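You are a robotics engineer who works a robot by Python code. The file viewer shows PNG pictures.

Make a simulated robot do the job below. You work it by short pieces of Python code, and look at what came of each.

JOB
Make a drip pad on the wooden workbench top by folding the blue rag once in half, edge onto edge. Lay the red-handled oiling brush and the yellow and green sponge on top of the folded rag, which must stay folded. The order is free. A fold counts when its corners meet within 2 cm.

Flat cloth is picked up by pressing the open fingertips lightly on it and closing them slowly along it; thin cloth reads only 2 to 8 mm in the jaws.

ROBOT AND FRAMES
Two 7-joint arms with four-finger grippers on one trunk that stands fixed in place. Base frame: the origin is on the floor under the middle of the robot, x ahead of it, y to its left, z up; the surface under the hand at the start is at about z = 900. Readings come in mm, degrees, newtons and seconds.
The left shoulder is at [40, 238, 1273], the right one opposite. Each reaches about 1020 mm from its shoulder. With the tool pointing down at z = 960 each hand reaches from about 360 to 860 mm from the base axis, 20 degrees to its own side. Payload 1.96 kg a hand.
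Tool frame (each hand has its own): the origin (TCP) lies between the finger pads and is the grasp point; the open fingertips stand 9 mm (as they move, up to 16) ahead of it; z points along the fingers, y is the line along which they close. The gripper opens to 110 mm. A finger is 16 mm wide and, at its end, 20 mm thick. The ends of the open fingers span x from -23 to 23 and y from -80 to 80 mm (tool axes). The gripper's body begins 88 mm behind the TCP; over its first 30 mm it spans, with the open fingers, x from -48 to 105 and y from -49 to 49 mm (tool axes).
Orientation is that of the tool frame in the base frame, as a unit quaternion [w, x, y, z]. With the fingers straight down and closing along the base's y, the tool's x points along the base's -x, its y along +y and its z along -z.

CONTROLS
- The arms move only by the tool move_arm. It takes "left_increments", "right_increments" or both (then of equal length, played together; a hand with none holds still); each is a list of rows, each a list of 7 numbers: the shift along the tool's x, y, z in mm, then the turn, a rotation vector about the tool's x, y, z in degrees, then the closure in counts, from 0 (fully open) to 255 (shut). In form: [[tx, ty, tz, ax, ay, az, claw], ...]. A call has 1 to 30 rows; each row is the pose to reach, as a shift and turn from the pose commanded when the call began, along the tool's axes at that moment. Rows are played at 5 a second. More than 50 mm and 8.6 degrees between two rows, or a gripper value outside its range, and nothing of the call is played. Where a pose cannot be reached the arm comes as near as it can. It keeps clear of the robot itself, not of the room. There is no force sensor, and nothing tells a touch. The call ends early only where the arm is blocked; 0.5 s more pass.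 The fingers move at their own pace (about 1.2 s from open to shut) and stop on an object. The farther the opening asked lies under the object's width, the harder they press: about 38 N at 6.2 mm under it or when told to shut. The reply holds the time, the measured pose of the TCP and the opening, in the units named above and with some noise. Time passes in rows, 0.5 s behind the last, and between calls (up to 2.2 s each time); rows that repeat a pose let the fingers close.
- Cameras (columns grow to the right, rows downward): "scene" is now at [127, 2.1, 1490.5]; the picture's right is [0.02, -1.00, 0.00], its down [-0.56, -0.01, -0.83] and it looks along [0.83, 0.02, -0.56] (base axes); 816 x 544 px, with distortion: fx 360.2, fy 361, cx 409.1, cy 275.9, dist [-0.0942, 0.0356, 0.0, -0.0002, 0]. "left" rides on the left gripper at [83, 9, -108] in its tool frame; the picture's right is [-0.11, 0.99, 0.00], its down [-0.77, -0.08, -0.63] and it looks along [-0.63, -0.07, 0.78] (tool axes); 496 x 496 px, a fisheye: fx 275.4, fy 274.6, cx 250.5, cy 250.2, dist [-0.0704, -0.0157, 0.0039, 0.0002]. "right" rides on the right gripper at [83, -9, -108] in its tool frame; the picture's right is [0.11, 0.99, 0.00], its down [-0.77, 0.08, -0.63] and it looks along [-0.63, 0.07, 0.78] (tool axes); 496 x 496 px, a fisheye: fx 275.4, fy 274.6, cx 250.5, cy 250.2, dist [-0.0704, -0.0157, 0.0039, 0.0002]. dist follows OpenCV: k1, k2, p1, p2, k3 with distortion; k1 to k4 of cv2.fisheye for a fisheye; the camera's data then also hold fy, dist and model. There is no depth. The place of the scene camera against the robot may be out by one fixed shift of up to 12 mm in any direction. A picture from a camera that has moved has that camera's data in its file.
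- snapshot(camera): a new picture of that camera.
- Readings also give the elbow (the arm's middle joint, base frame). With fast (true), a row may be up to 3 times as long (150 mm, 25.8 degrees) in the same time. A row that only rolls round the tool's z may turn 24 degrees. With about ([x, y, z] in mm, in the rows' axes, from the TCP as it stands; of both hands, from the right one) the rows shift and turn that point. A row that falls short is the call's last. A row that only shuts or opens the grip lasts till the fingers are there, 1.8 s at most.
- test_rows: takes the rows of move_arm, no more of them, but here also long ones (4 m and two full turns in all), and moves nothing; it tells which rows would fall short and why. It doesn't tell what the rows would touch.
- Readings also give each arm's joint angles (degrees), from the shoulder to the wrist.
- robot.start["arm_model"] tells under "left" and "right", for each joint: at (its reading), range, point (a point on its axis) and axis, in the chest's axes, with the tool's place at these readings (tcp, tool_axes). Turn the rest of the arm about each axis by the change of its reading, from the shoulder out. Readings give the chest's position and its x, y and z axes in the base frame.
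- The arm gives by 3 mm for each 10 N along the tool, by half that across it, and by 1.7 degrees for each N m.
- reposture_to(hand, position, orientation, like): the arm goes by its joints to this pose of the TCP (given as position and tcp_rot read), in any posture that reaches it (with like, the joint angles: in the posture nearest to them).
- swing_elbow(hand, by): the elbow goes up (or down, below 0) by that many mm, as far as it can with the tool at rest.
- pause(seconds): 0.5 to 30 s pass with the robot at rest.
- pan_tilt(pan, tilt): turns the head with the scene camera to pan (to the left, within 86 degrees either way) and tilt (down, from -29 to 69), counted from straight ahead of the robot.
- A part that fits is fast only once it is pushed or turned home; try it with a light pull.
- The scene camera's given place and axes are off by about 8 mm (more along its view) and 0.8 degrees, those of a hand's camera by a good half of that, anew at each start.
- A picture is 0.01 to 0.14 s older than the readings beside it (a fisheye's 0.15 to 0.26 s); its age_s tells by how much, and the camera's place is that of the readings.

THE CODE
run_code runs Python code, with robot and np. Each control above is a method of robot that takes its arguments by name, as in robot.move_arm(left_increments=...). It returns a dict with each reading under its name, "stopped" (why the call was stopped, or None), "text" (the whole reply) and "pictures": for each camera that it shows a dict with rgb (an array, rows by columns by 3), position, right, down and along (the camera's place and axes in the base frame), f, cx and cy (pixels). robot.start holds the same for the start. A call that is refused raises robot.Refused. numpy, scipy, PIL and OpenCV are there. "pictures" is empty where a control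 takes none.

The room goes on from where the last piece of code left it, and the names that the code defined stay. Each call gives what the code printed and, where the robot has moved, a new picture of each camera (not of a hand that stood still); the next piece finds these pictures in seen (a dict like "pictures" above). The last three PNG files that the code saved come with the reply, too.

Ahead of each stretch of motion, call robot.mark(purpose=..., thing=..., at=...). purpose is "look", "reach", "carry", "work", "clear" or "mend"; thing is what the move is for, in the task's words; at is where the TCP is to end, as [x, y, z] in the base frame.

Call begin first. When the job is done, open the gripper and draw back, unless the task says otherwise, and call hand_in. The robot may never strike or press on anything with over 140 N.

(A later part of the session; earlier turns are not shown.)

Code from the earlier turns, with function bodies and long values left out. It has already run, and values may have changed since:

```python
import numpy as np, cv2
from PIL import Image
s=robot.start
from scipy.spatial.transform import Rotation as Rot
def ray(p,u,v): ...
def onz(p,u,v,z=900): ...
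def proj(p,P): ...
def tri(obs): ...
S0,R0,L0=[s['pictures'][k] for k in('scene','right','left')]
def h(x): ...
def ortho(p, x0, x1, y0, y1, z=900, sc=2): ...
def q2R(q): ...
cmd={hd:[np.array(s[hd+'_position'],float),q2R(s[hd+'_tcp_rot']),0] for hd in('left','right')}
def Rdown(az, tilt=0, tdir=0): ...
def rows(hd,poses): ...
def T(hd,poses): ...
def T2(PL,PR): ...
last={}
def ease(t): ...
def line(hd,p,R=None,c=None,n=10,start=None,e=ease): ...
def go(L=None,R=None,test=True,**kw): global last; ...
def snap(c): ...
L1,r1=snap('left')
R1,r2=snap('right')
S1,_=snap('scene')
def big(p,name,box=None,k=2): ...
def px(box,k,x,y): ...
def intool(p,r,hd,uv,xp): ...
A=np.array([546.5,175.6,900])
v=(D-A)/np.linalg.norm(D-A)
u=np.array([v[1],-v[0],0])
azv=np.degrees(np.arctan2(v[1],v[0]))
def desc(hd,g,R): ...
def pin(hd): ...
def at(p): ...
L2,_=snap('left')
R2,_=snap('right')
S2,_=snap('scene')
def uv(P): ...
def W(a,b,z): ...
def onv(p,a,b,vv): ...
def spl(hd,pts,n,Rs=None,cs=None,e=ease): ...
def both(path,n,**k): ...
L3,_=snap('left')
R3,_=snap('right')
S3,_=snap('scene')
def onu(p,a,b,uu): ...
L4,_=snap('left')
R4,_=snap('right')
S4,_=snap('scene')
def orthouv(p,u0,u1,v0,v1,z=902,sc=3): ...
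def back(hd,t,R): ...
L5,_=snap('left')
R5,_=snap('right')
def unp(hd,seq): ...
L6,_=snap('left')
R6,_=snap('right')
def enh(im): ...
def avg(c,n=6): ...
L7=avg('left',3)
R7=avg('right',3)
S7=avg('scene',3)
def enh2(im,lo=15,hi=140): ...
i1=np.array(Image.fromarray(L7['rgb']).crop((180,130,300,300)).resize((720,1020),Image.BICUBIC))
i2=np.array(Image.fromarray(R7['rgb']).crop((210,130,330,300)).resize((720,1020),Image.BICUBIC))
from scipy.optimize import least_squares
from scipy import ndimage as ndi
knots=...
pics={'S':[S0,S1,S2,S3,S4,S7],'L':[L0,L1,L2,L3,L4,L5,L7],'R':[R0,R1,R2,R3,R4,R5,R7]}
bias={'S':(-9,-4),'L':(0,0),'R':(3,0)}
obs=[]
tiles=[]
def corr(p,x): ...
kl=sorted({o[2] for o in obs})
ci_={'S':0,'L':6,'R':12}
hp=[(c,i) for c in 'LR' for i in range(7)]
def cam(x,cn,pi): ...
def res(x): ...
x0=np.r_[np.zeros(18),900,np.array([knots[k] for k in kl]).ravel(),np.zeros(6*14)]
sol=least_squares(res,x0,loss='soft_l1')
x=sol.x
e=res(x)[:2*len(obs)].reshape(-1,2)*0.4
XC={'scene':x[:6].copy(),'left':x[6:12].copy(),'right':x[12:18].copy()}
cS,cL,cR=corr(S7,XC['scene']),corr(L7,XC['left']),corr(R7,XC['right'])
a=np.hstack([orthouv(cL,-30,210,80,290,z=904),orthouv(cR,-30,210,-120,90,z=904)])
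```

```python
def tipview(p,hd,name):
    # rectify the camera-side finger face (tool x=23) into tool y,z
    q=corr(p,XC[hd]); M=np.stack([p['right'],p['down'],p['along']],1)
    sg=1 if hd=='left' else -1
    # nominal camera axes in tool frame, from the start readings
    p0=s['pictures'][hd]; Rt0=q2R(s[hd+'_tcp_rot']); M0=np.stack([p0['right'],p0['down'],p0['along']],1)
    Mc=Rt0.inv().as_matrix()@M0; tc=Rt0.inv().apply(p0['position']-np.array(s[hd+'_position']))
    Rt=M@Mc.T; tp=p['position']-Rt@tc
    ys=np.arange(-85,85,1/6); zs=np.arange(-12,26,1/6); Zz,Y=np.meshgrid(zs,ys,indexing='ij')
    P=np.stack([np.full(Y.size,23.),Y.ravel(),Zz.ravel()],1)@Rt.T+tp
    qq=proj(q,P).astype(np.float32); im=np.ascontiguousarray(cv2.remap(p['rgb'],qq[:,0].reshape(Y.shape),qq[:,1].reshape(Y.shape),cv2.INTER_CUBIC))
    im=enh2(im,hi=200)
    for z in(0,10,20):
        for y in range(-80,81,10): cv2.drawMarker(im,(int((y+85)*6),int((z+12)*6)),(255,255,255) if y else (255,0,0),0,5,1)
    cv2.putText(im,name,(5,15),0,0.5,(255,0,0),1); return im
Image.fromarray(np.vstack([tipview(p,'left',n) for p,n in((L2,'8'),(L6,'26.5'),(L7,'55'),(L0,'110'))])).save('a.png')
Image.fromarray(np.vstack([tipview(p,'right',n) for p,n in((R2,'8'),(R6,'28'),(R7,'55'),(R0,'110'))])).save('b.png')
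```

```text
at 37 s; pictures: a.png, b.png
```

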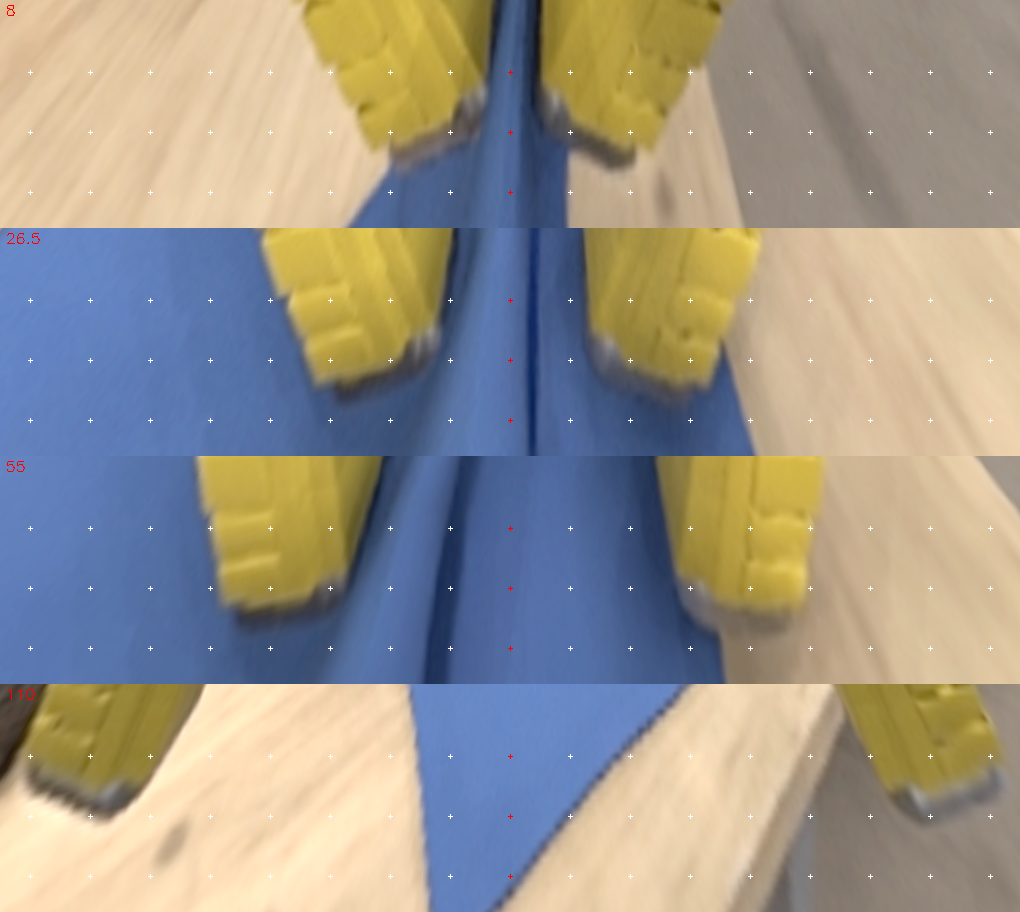

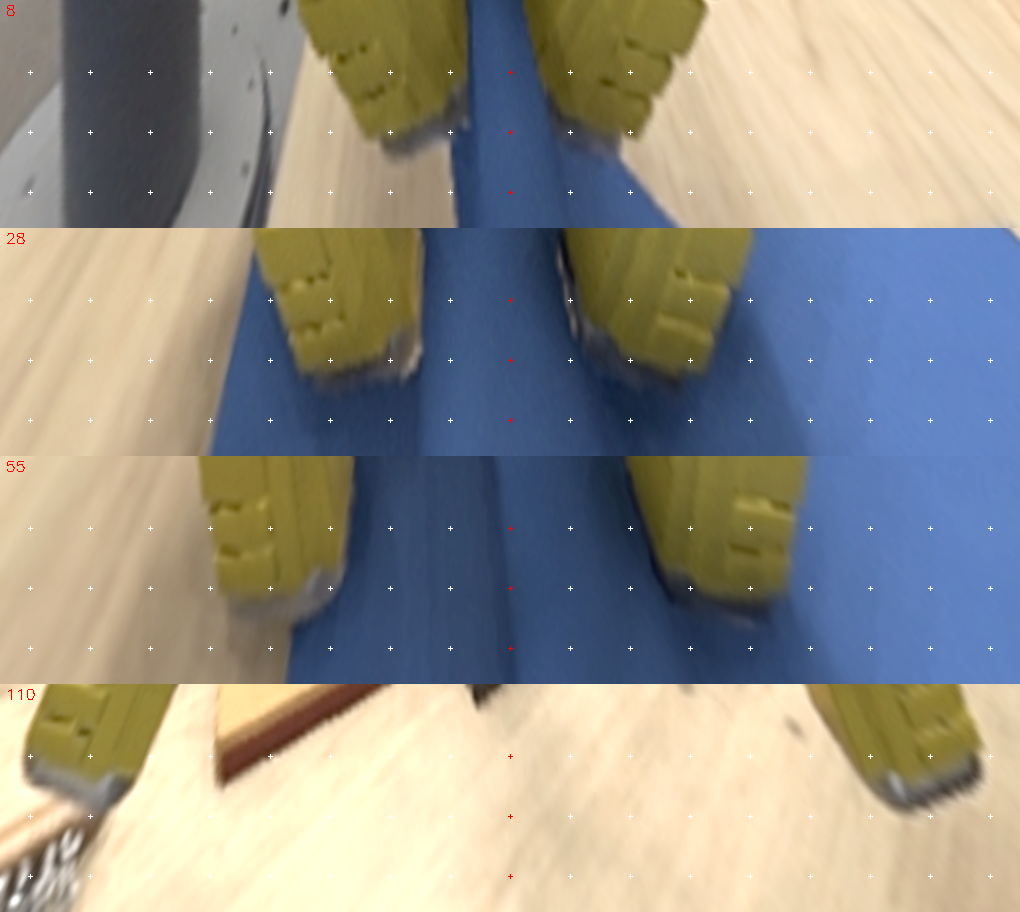

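```python
def Wc(hd,a,z,b=None):
    # commanded place for a wanted measured u; v follows the rag's own line
    b0={'left':218.5,'right':-49.5}[hd]; a0={'left':71,'right':85}[hd]
    return W(a+1.0,(b0+(a-a0)*0.045) if b is None else b,z+0.6)
def seqrows(hd,sq): return [(Wc(hd,a,z),cmd[hd][1],c) for a,z,c in sq]
sl_=[(46,927,130),(46,939,130),(52,947,130),(65,949,192),(77,948,192),(82,945,192),(82,943,192)]
sr_=[(61,927,130),(61,939,130),(66,947,130),(78,949,192),(89,948,192),(94,945,192),(94,943,192)]
robot.mark(purpose='mend',thing='blue rag',at=at(Wc('left',82,943)))
r=go(seqrows('left',sl_),seqrows('right',sr_))
def look(n=1,z=904):
    global cL,cR,cS
    cL=corr(avg('left',n),XC['left']); cR=corr(avg('right',n),XC['right']); cS=corr(avg('scene',n),XC['scene'])
    a=np.hstack([orthouv(cL,-30,210,80,290,z=z),orthouv(cR,-30,210,-120,90,z=z)])
    Image.fromarray(enh(a)).save('a.png')
    Image.fromarray(enh2(np.array(Image.fromarray(cS['rgb']).crop((230,295,420,425)).resize((1330,910),Image.BICUBIC)),hi=190)).save('b.png')
    print(uv(last['left_position']),uv(last['right_position']))
look()
```

```text
left cmd [722.6 330.  943.6] meas [721.3 330.7 943.9] d [-1.3  0.7  0.3] rot [ 0.2 -0.   0.1] w 27.9 j [79.3, 36.3, -85.5, 66.7, -129.2, 102.3, -116.7]
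right cmd [607.4  87.7 943.6] meas [606.2  86.8 943. ] d [-1.2 -0.9 -0.6] rot [ 0.  -0.3 -0.1] w 28.3 j [76.8, 3.4, -85.3, 76.7, -139.7, 110.4, -27.6]
stopped None t 38.3
[ 81.6 219.  943.9] [ 94.4 -50.4 943. ]
at 38 s; pictures: scene, right, left, a.png, b.png
```

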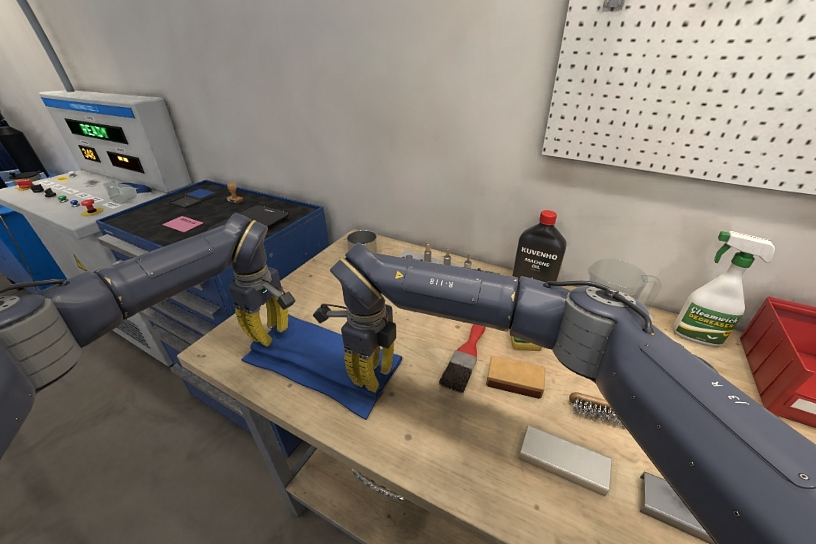

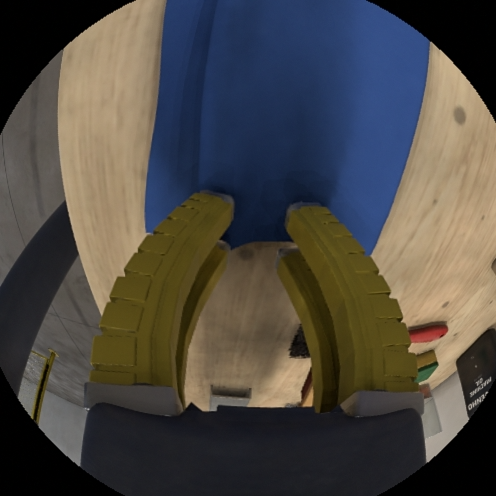

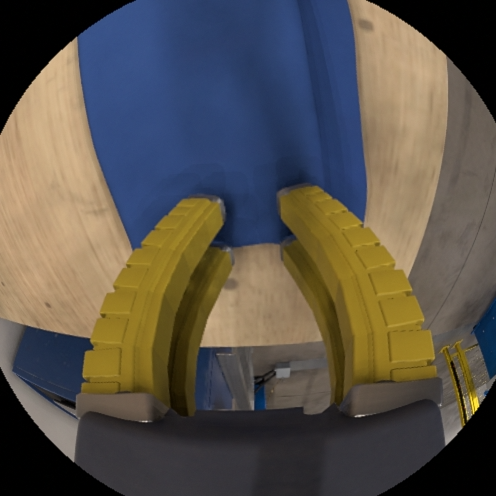

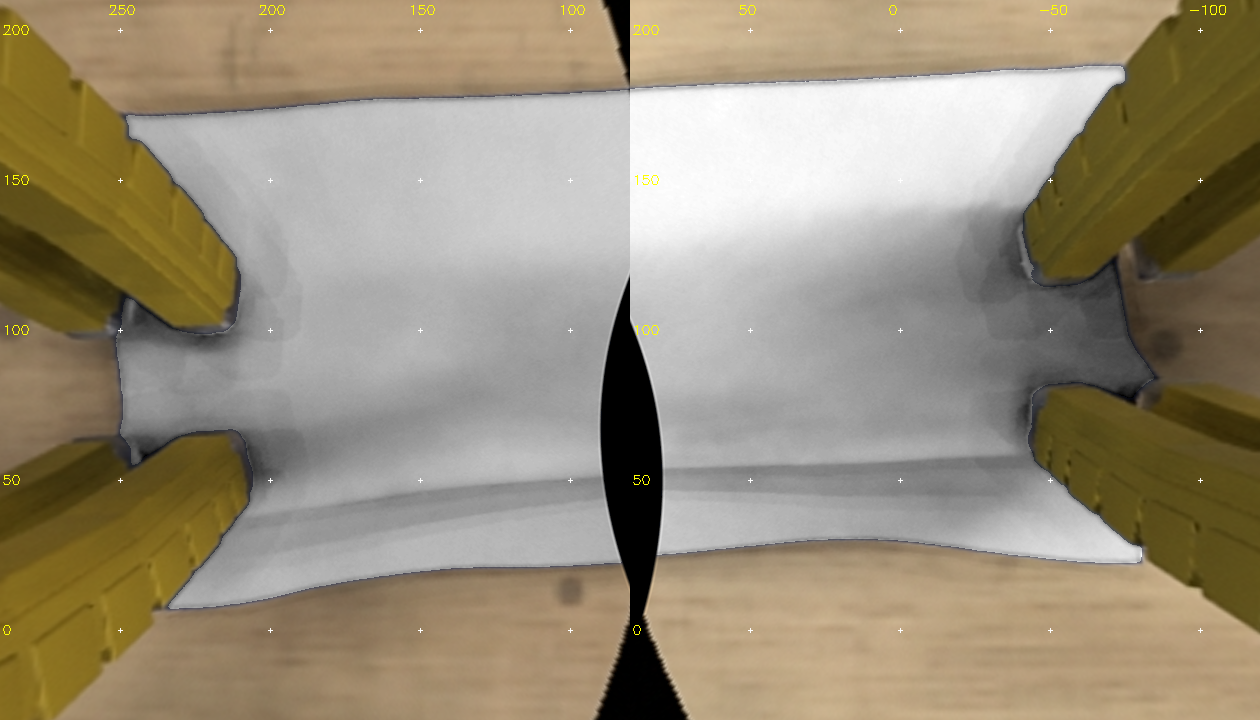

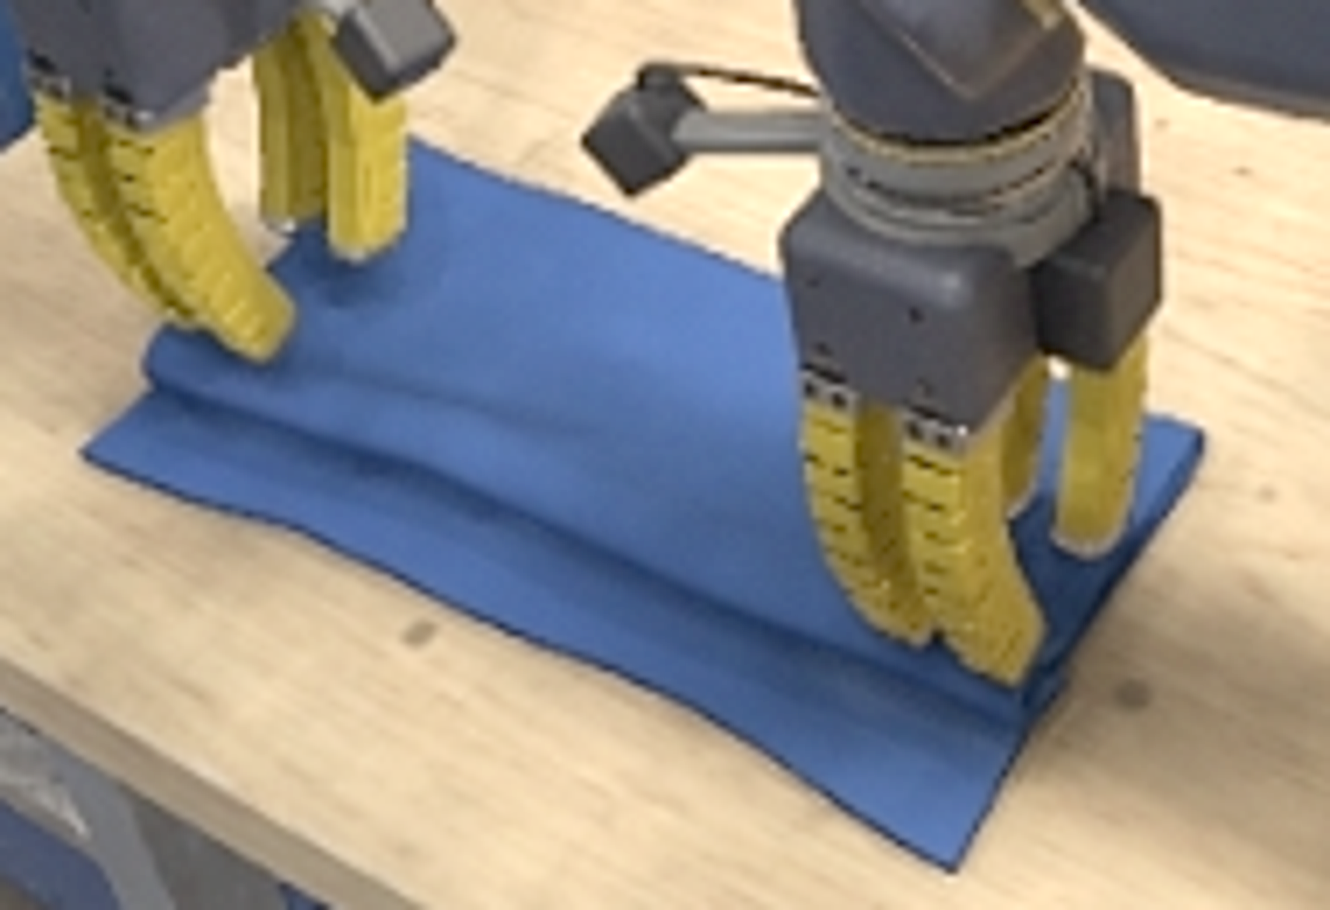

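```python
b8=(230,295)
for nm,x_,y_,z_ in(('C low',82,457,902),('B low',953,870,902),('nose L bottom',155,388,906),('nose L',145,365,913),('nose L2',250,405,911),('nose mid',560,530,911),('nose R',1020,720,909),('fold L',415,138,910),('fold R',1203,428,910)):
    print(nm,uv(onz(cS,*px(b8,7,x_,y_),z_)))
Image.fromarray(enh(orthouv(cS,-30,210,-120,300,z=908))).save('a.png')
```

```text
C low [  8.9 240.3 902. ]
B low [ 22.2 -81.3 902. ]
nose L bottom [ 39.2 239.2 906. ]
nose L [ 40.8 243.  913. ]
nose L2 [ 46.4 201.7 911. ]
nose mid [ 56.   81.5 911. ]
nose R [ 66.9 -74.2 909. ]
fold L [169.  248.4 910. ]
fold R [184.4 -65.7 910. ]
at 38 s; pictures: a.png
```

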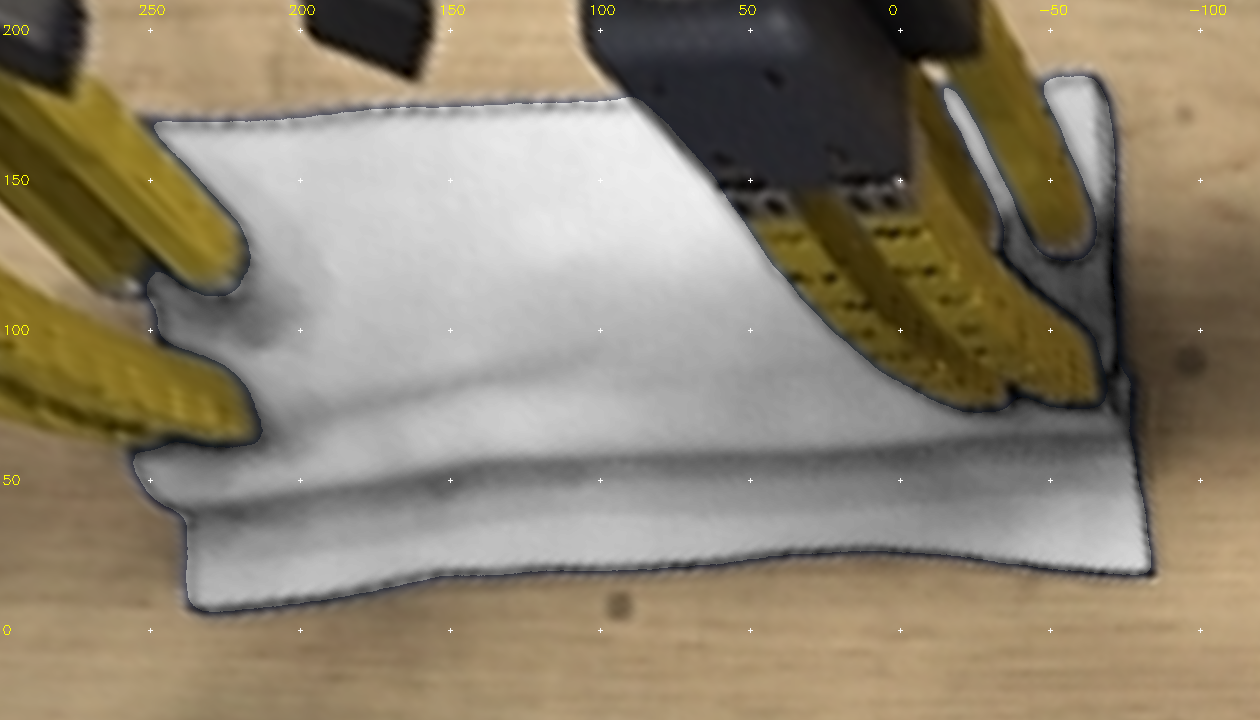

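```python
azu=azv-90+2.6
RLt=Rdown(azv+180+2.6,1.5,azu); RRt=Rdown(azv+2.6,1.5,azu)
VB={'left':215.5,'right':-46.5}
def Wc(hd,a,z):
    a0={'left':51,'right':77}[hd]
    return W(a+1.0,VB[hd]+(a-a0)*0.045,z+0.6)
def seqrows(hd,sq,R=None): return [(Wc(hd,a,z),R if R is not None else cmd[hd][1],c) for a,z,c in sq]
sl_=[(72,945,169),(58,944,169),(52,939,169),(51,930,169),(51,923,169),(51,918.5,169),(51,916,169),(51,916,169)]
sr_=[(89,945,158),(81,944,158),(77.5,939,158),(77,930,158),(77,923,158),(77,918.5,158),(77,916,158),(77,916,158)]
robot.mark(purpose='mend',thing='blue rag',at=at(Wc('left',51,920)))
r=go(seqrows('left',sl_,RLt),seqrows('right',sr_,RRt))
look()
```

```text
left cmd [693.5 341.5 916.6] meas [691.7 342.9 919.7] d [-1.8  1.4  3.1] rot [-0.1 -0.3 -0. ] w 38.0 j [75.9, 41.4, -84.4, 75.0, -129.7, 98.5, -111.7]
right cmd [593.6  97.9 916.6] meas [592.6  97.6 918.9] d [-1.  -0.3  2.3] rot [ 0.1  0.1 -0. ] w 43.0 j [75.0, 2.4, -86.8, 78.0, -141.7, 108.9, -24.2]
stopped None t 40.0
[ 49.7 215.9 919.7] [ 77.3 -47.2 918.9]
at 40 s; pictures: scene, right, left, a.png, b.png
```

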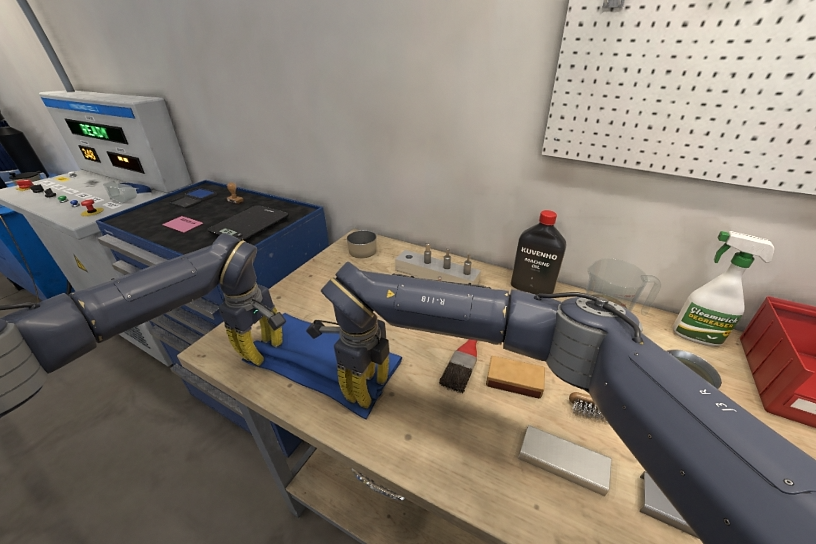

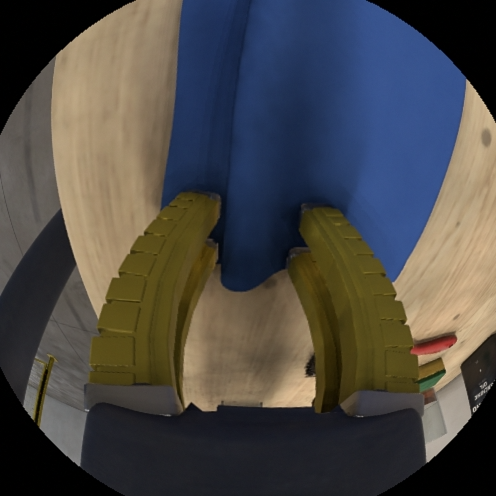

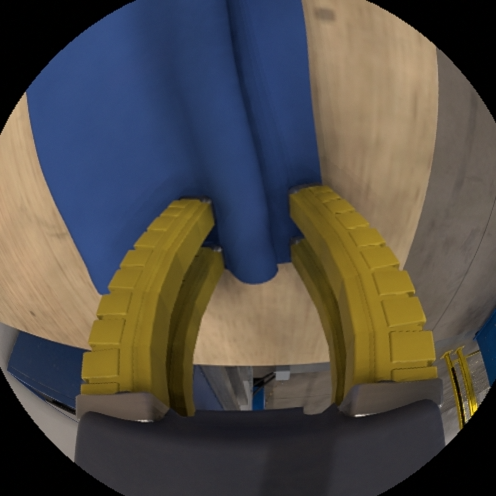

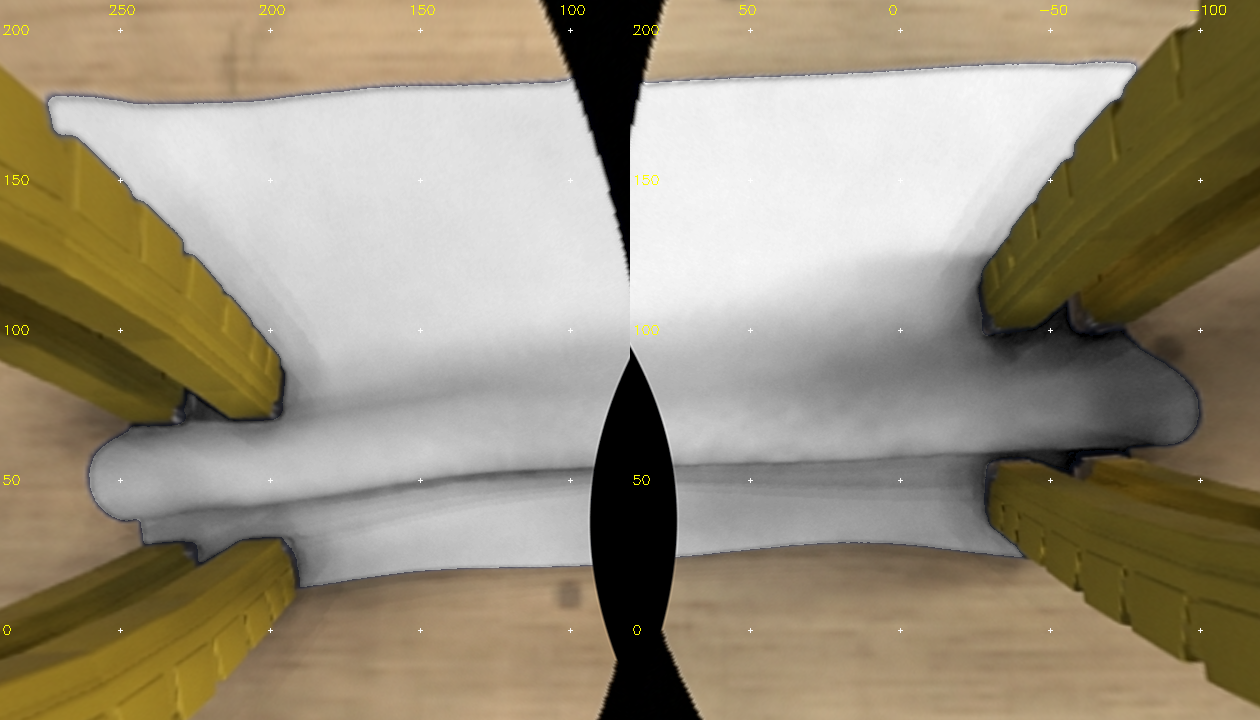

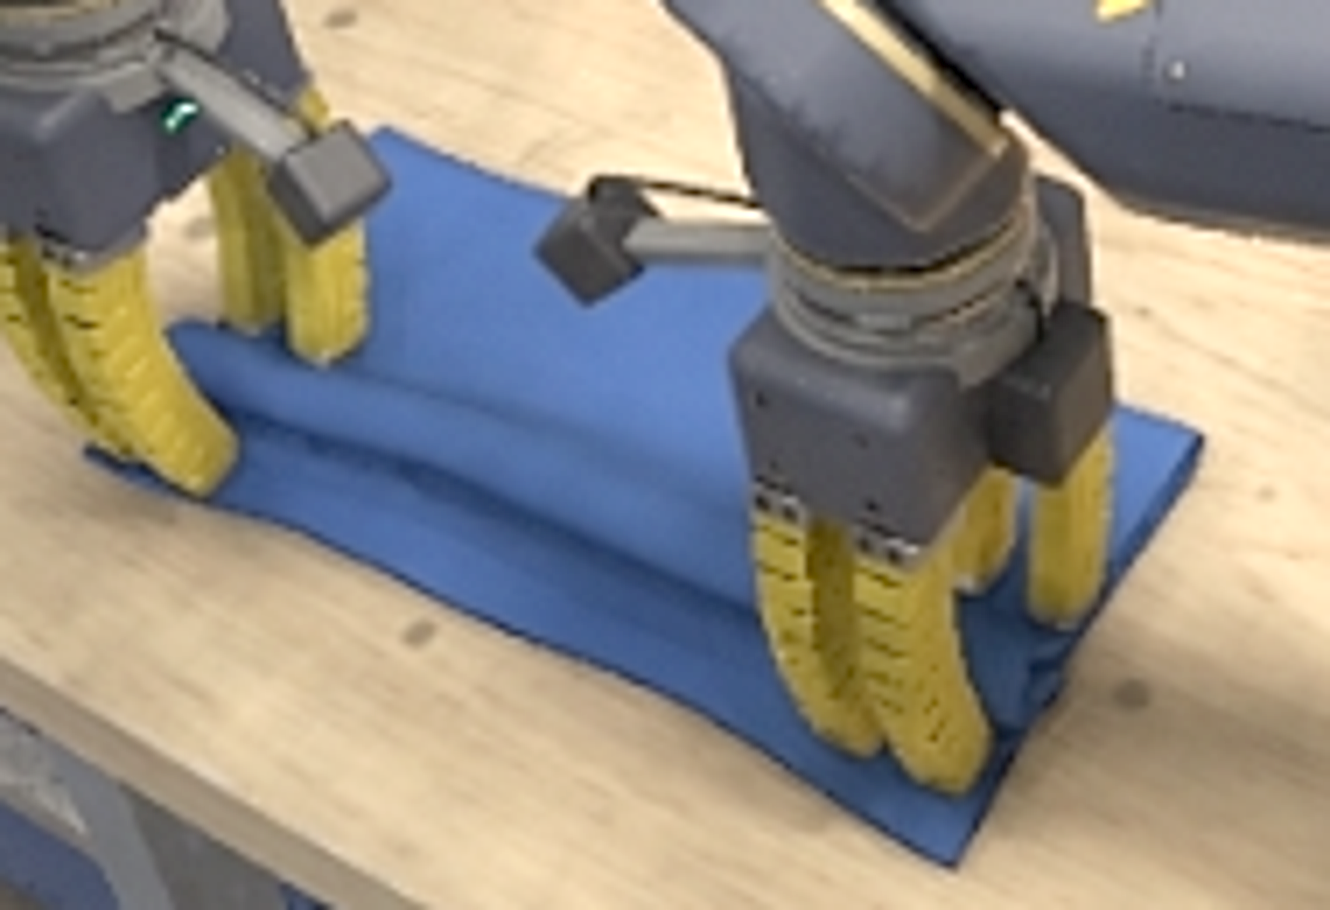

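```python
def stroke(a0,a1,z0,z1,c,fr=(0.1,0.5,0.85,1,1)): return [(a0+(a1-a0)*f,z0+(z1-z0)*f,c) for f in fr]
robot.mark(purpose='mend',thing='blue rag',at=at(Wc('left',75,918)))
r=go(seqrows('left',stroke(51,62.7,916,916,121)),seqrows('right',stroke(77,90.6,916,915.7,102)))
look()
```

```text
left cmd [704.1 336.5 916.6] meas [702.9 336.7 919.8] d [-1.2  0.2  3.2] rot [-0.2 -0.1  0.2] w 58.4 j [76.3, 39.7, -84.5, 72.1, -129.2, 98.4, -112.9]
right cmd [605.9  92.1 916.3] meas [603.6  93.2 919.5] d [-2.3  1.1  3.2] rot [ 0.1 -0.1 -0.2] w 65.9 j [74.7, 2.5, -85.9, 76.2, -142.2, 109.1, -26.4]
stopped None t 41.1
[ 62.5 215.7 919.8] [ 89.1 -46.  919.5]
at 41 s; pictures: scene, right, left, a.png, b.png
```

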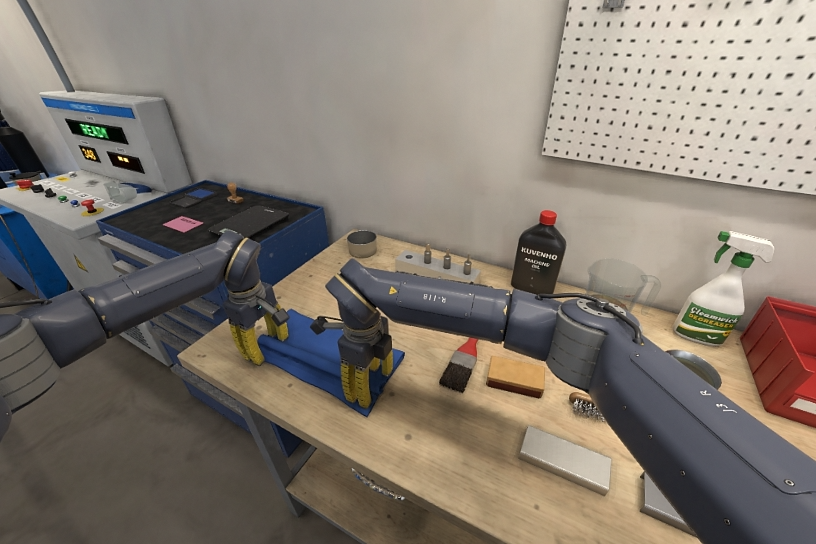

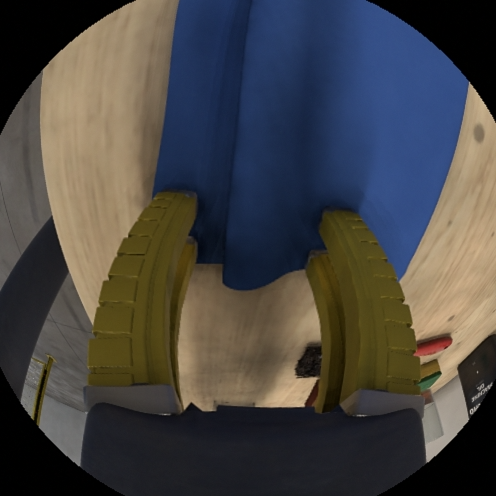

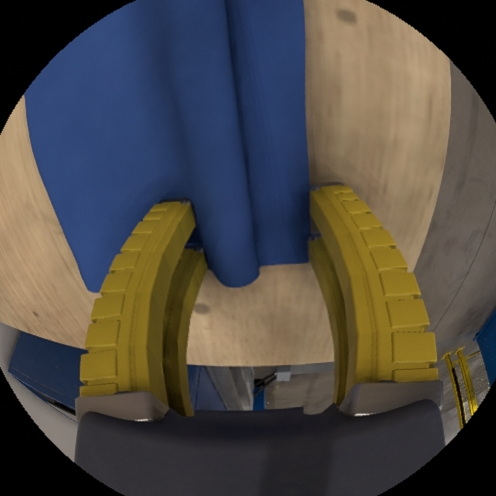

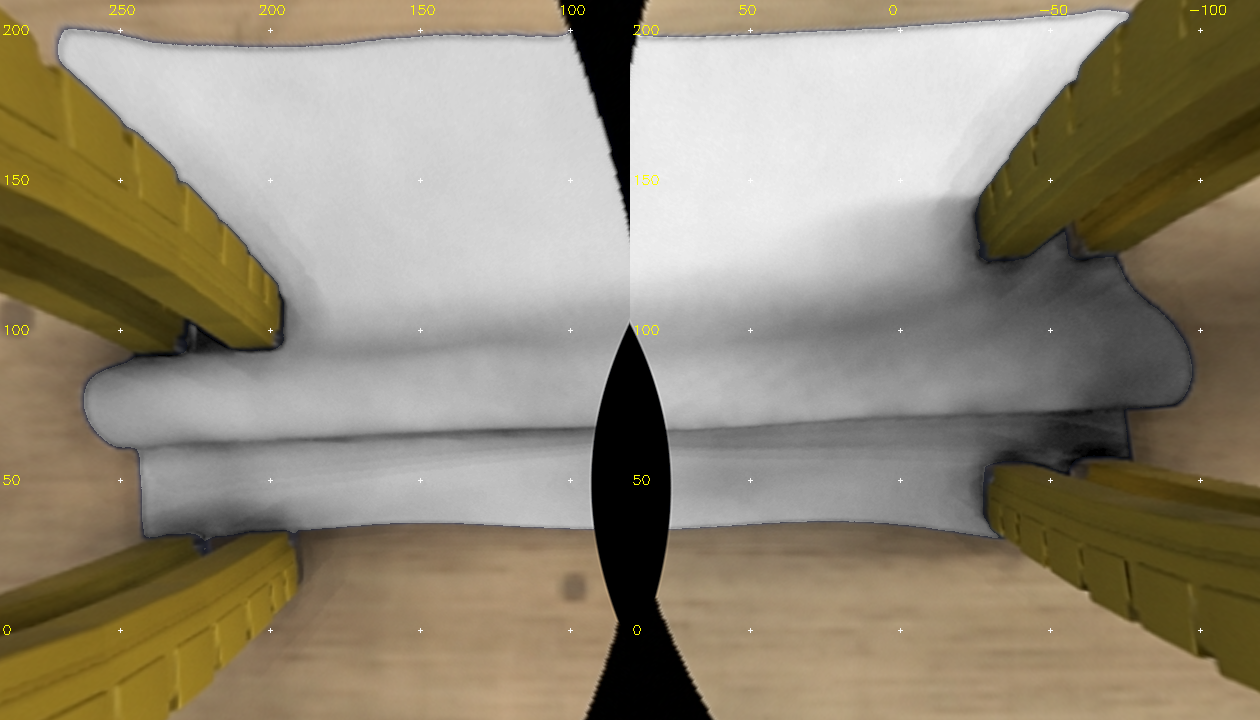

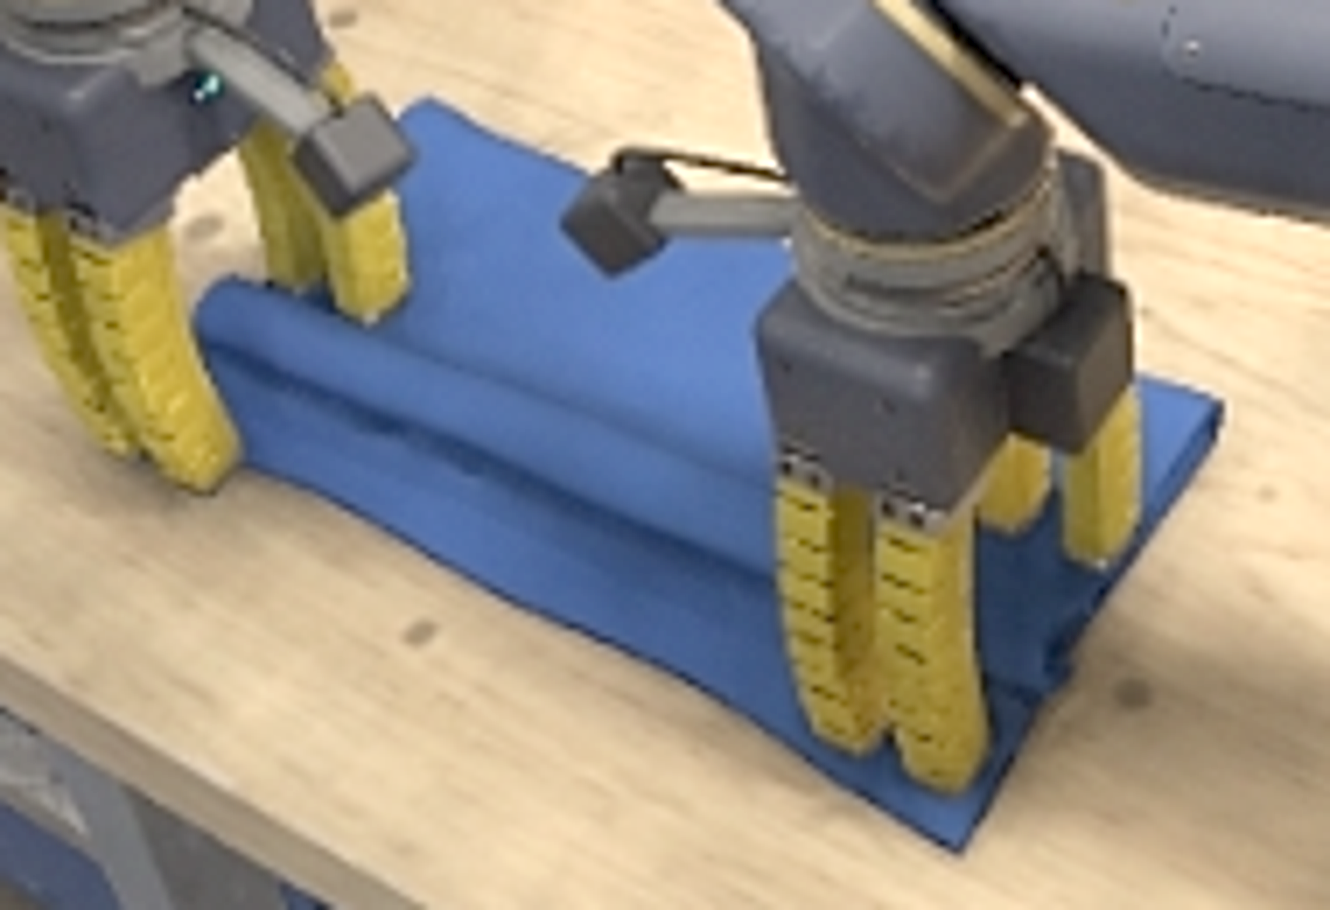

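```python
AZ={'left':azv+180+2.6,'right':azv+2.6}
def trow(hd,a,z,c,tl,dv=0): return (Wc(hd,a,z)+v*dv,Rdown(AZ[hd],tl,azu),c)
PL=[trow('left',64.2,919.8,121,-3.2),trow('left',65.7,923.6,121,-8),trow('left',65.7,923.6,121,-8)]+[trow('left',a,z,c,-8) for a,z,c in stroke(65.7,82.5,923.6,921.3,190)]
PR=[trow('right',91,919.9,102,-3.2),trow('right',91.7,924.1,102,-8),trow('right',91.7,924.1,102,-8)]+[trow('right',a,z,c,-8) for a,z,c in stroke(91.7,108.5,924.1,921.9,172)]
robot.mark(purpose='mend',thing='blue rag',at=at(Wc('left',92,920)))
r=go(PL,PR)
look()
```

```text
left cmd [722.  328.  921.9] meas [720.  329.  923.9] d [-2.  1.  2.] rot [0.1 0.  0.1] w 28.8 j [80.7, 30.6, -91.5, 56.6, -127.5, 107.3, -123.0]
right cmd [622.   84.4 922.5] meas [620.7  83.5 924.8] d [-1.3 -0.9  2.3] rot [ 0.1  0.  -0. ] w 36.2 j [74.7, 2.4, -82.9, 67.2, -133.7, 109.2, -36.0]
stopped None t 42.9
[ 81.2 216.9 923.9] [108.7 -46.5 924.8]
at 43 s; pictures: scene, right, left, a.png, b.png
```

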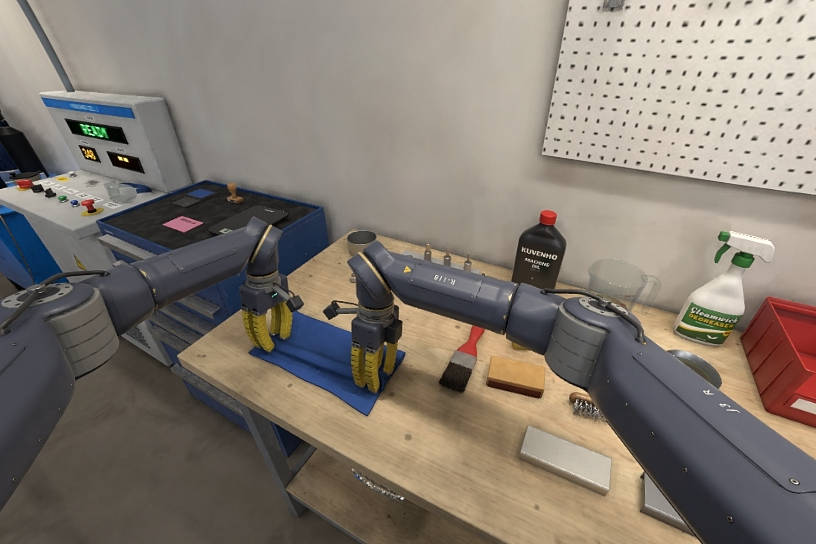

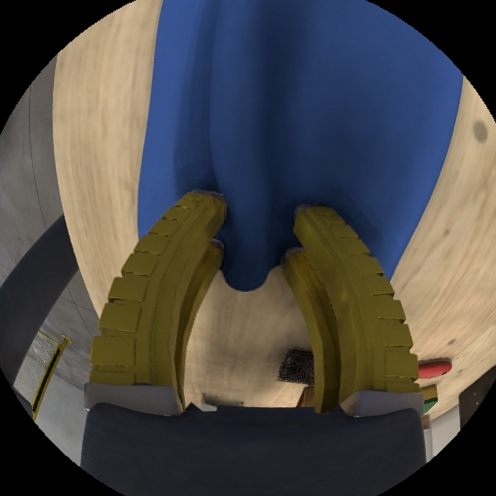

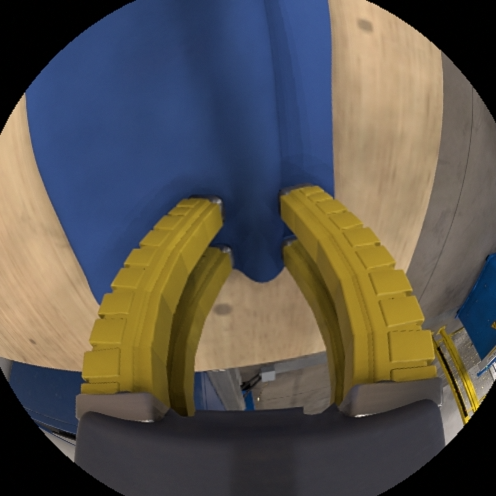

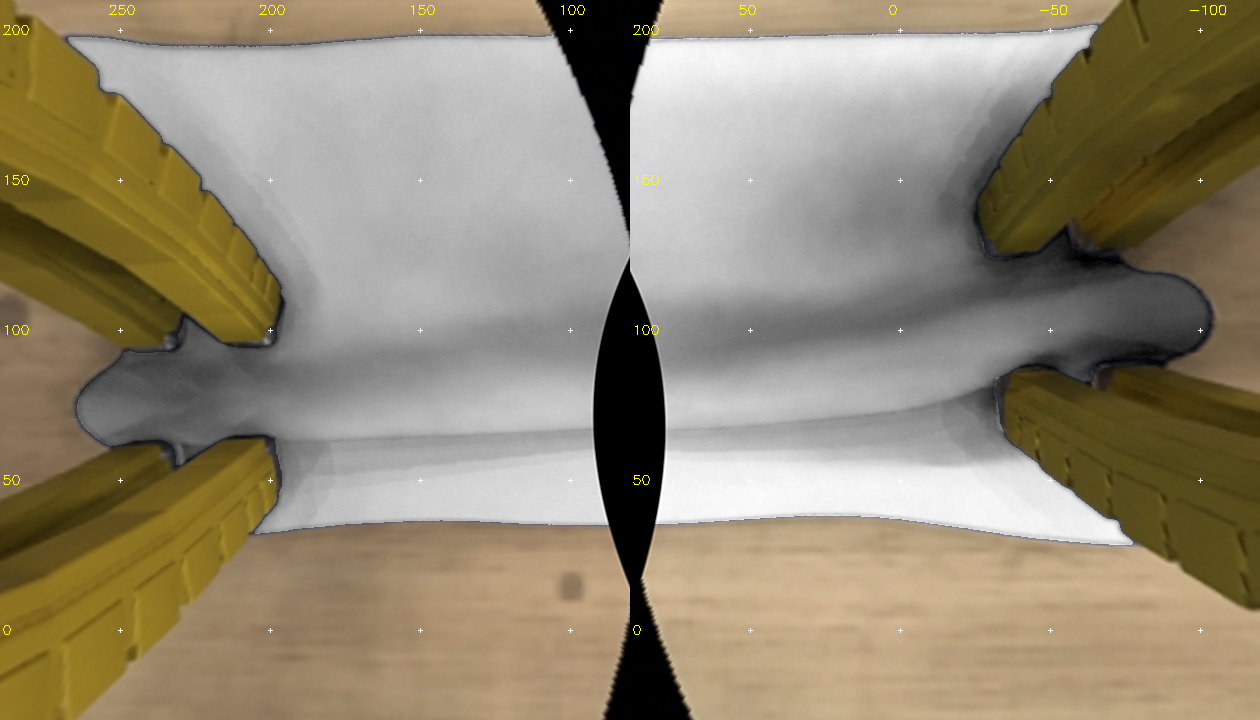

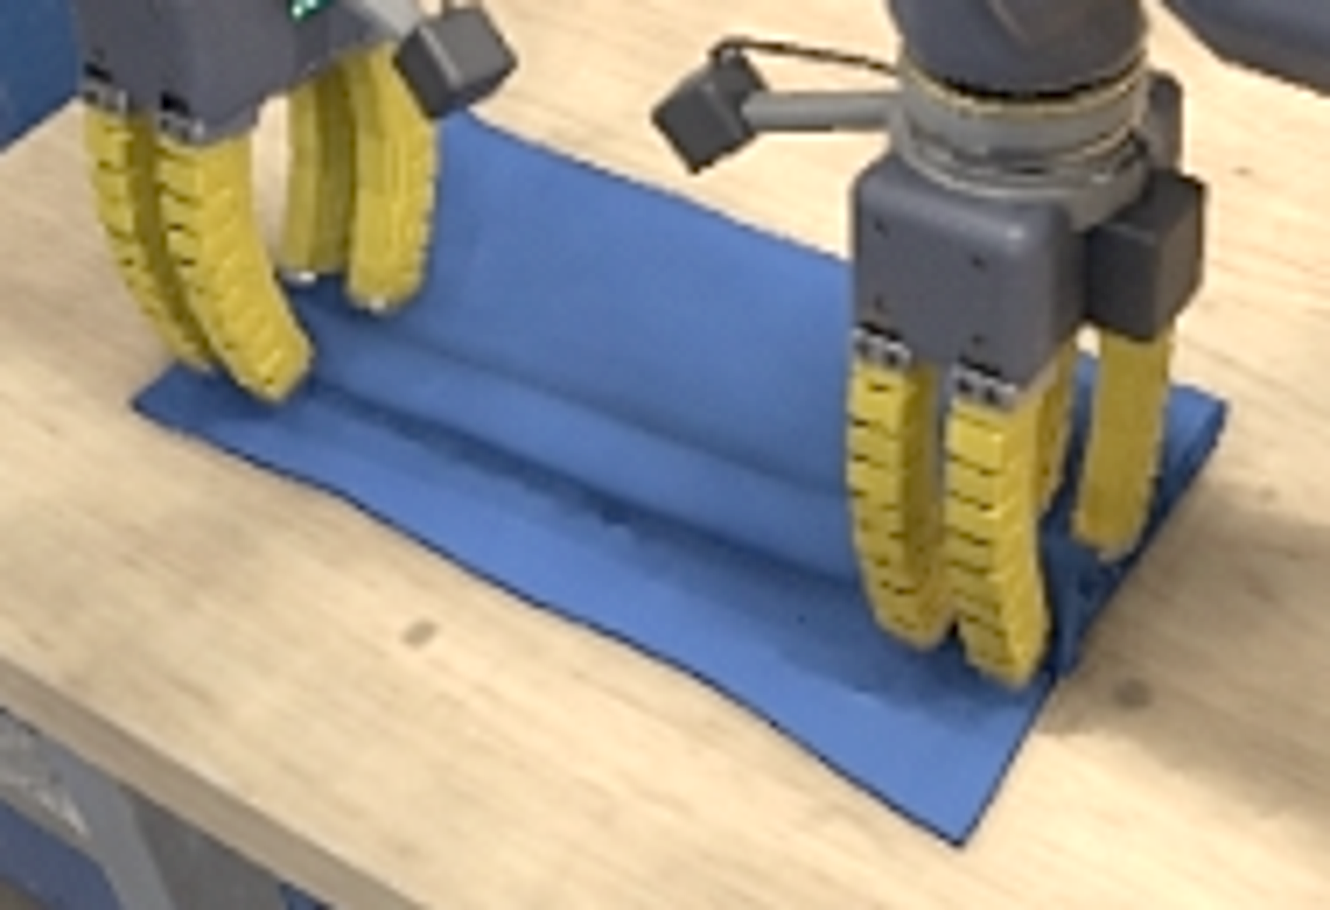

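```python
fr=(0.1,0.5,0.85,1,1,1)
PL=[trow('left',a,z,c,-8) for a,z,c in stroke(82.5,91.7,921.3,919.2,255,fr)]
PR=[trow('right',a,z,c,-8) for a,z,c in stroke(108.5,122.2,921.9,919.2,255,fr)]
robot.mark(purpose='mend',thing='blue rag',at=at(PL[-1][0]))
r=go(PL,PR)
look()
```

```text
left cmd [730.3 324.  919.8] meas [729.6 323.9 922.6] d [-0.7 -0.1  2.8] rot [ 0.1  0.  -0. ] w 0.5 j [80.8, 28.8, -91.7, 53.5, -127.2, 107.1, -124.4]
right cmd [634.4  78.5 919.8] meas [633.   77.3 920.3] d [-1.4 -1.2  0.5] rot [ 0.  -0.  -0.2] w 0.0 j [75.0, 2.0, -83.3, 64.0, -133.1, 108.6, -38.2]
stopped None t 45.0
[ 92.1 216.9 922.6] [122.5 -46.2 920.3]
at 46 s; pictures: scene, right, left, a.png, b.png
```

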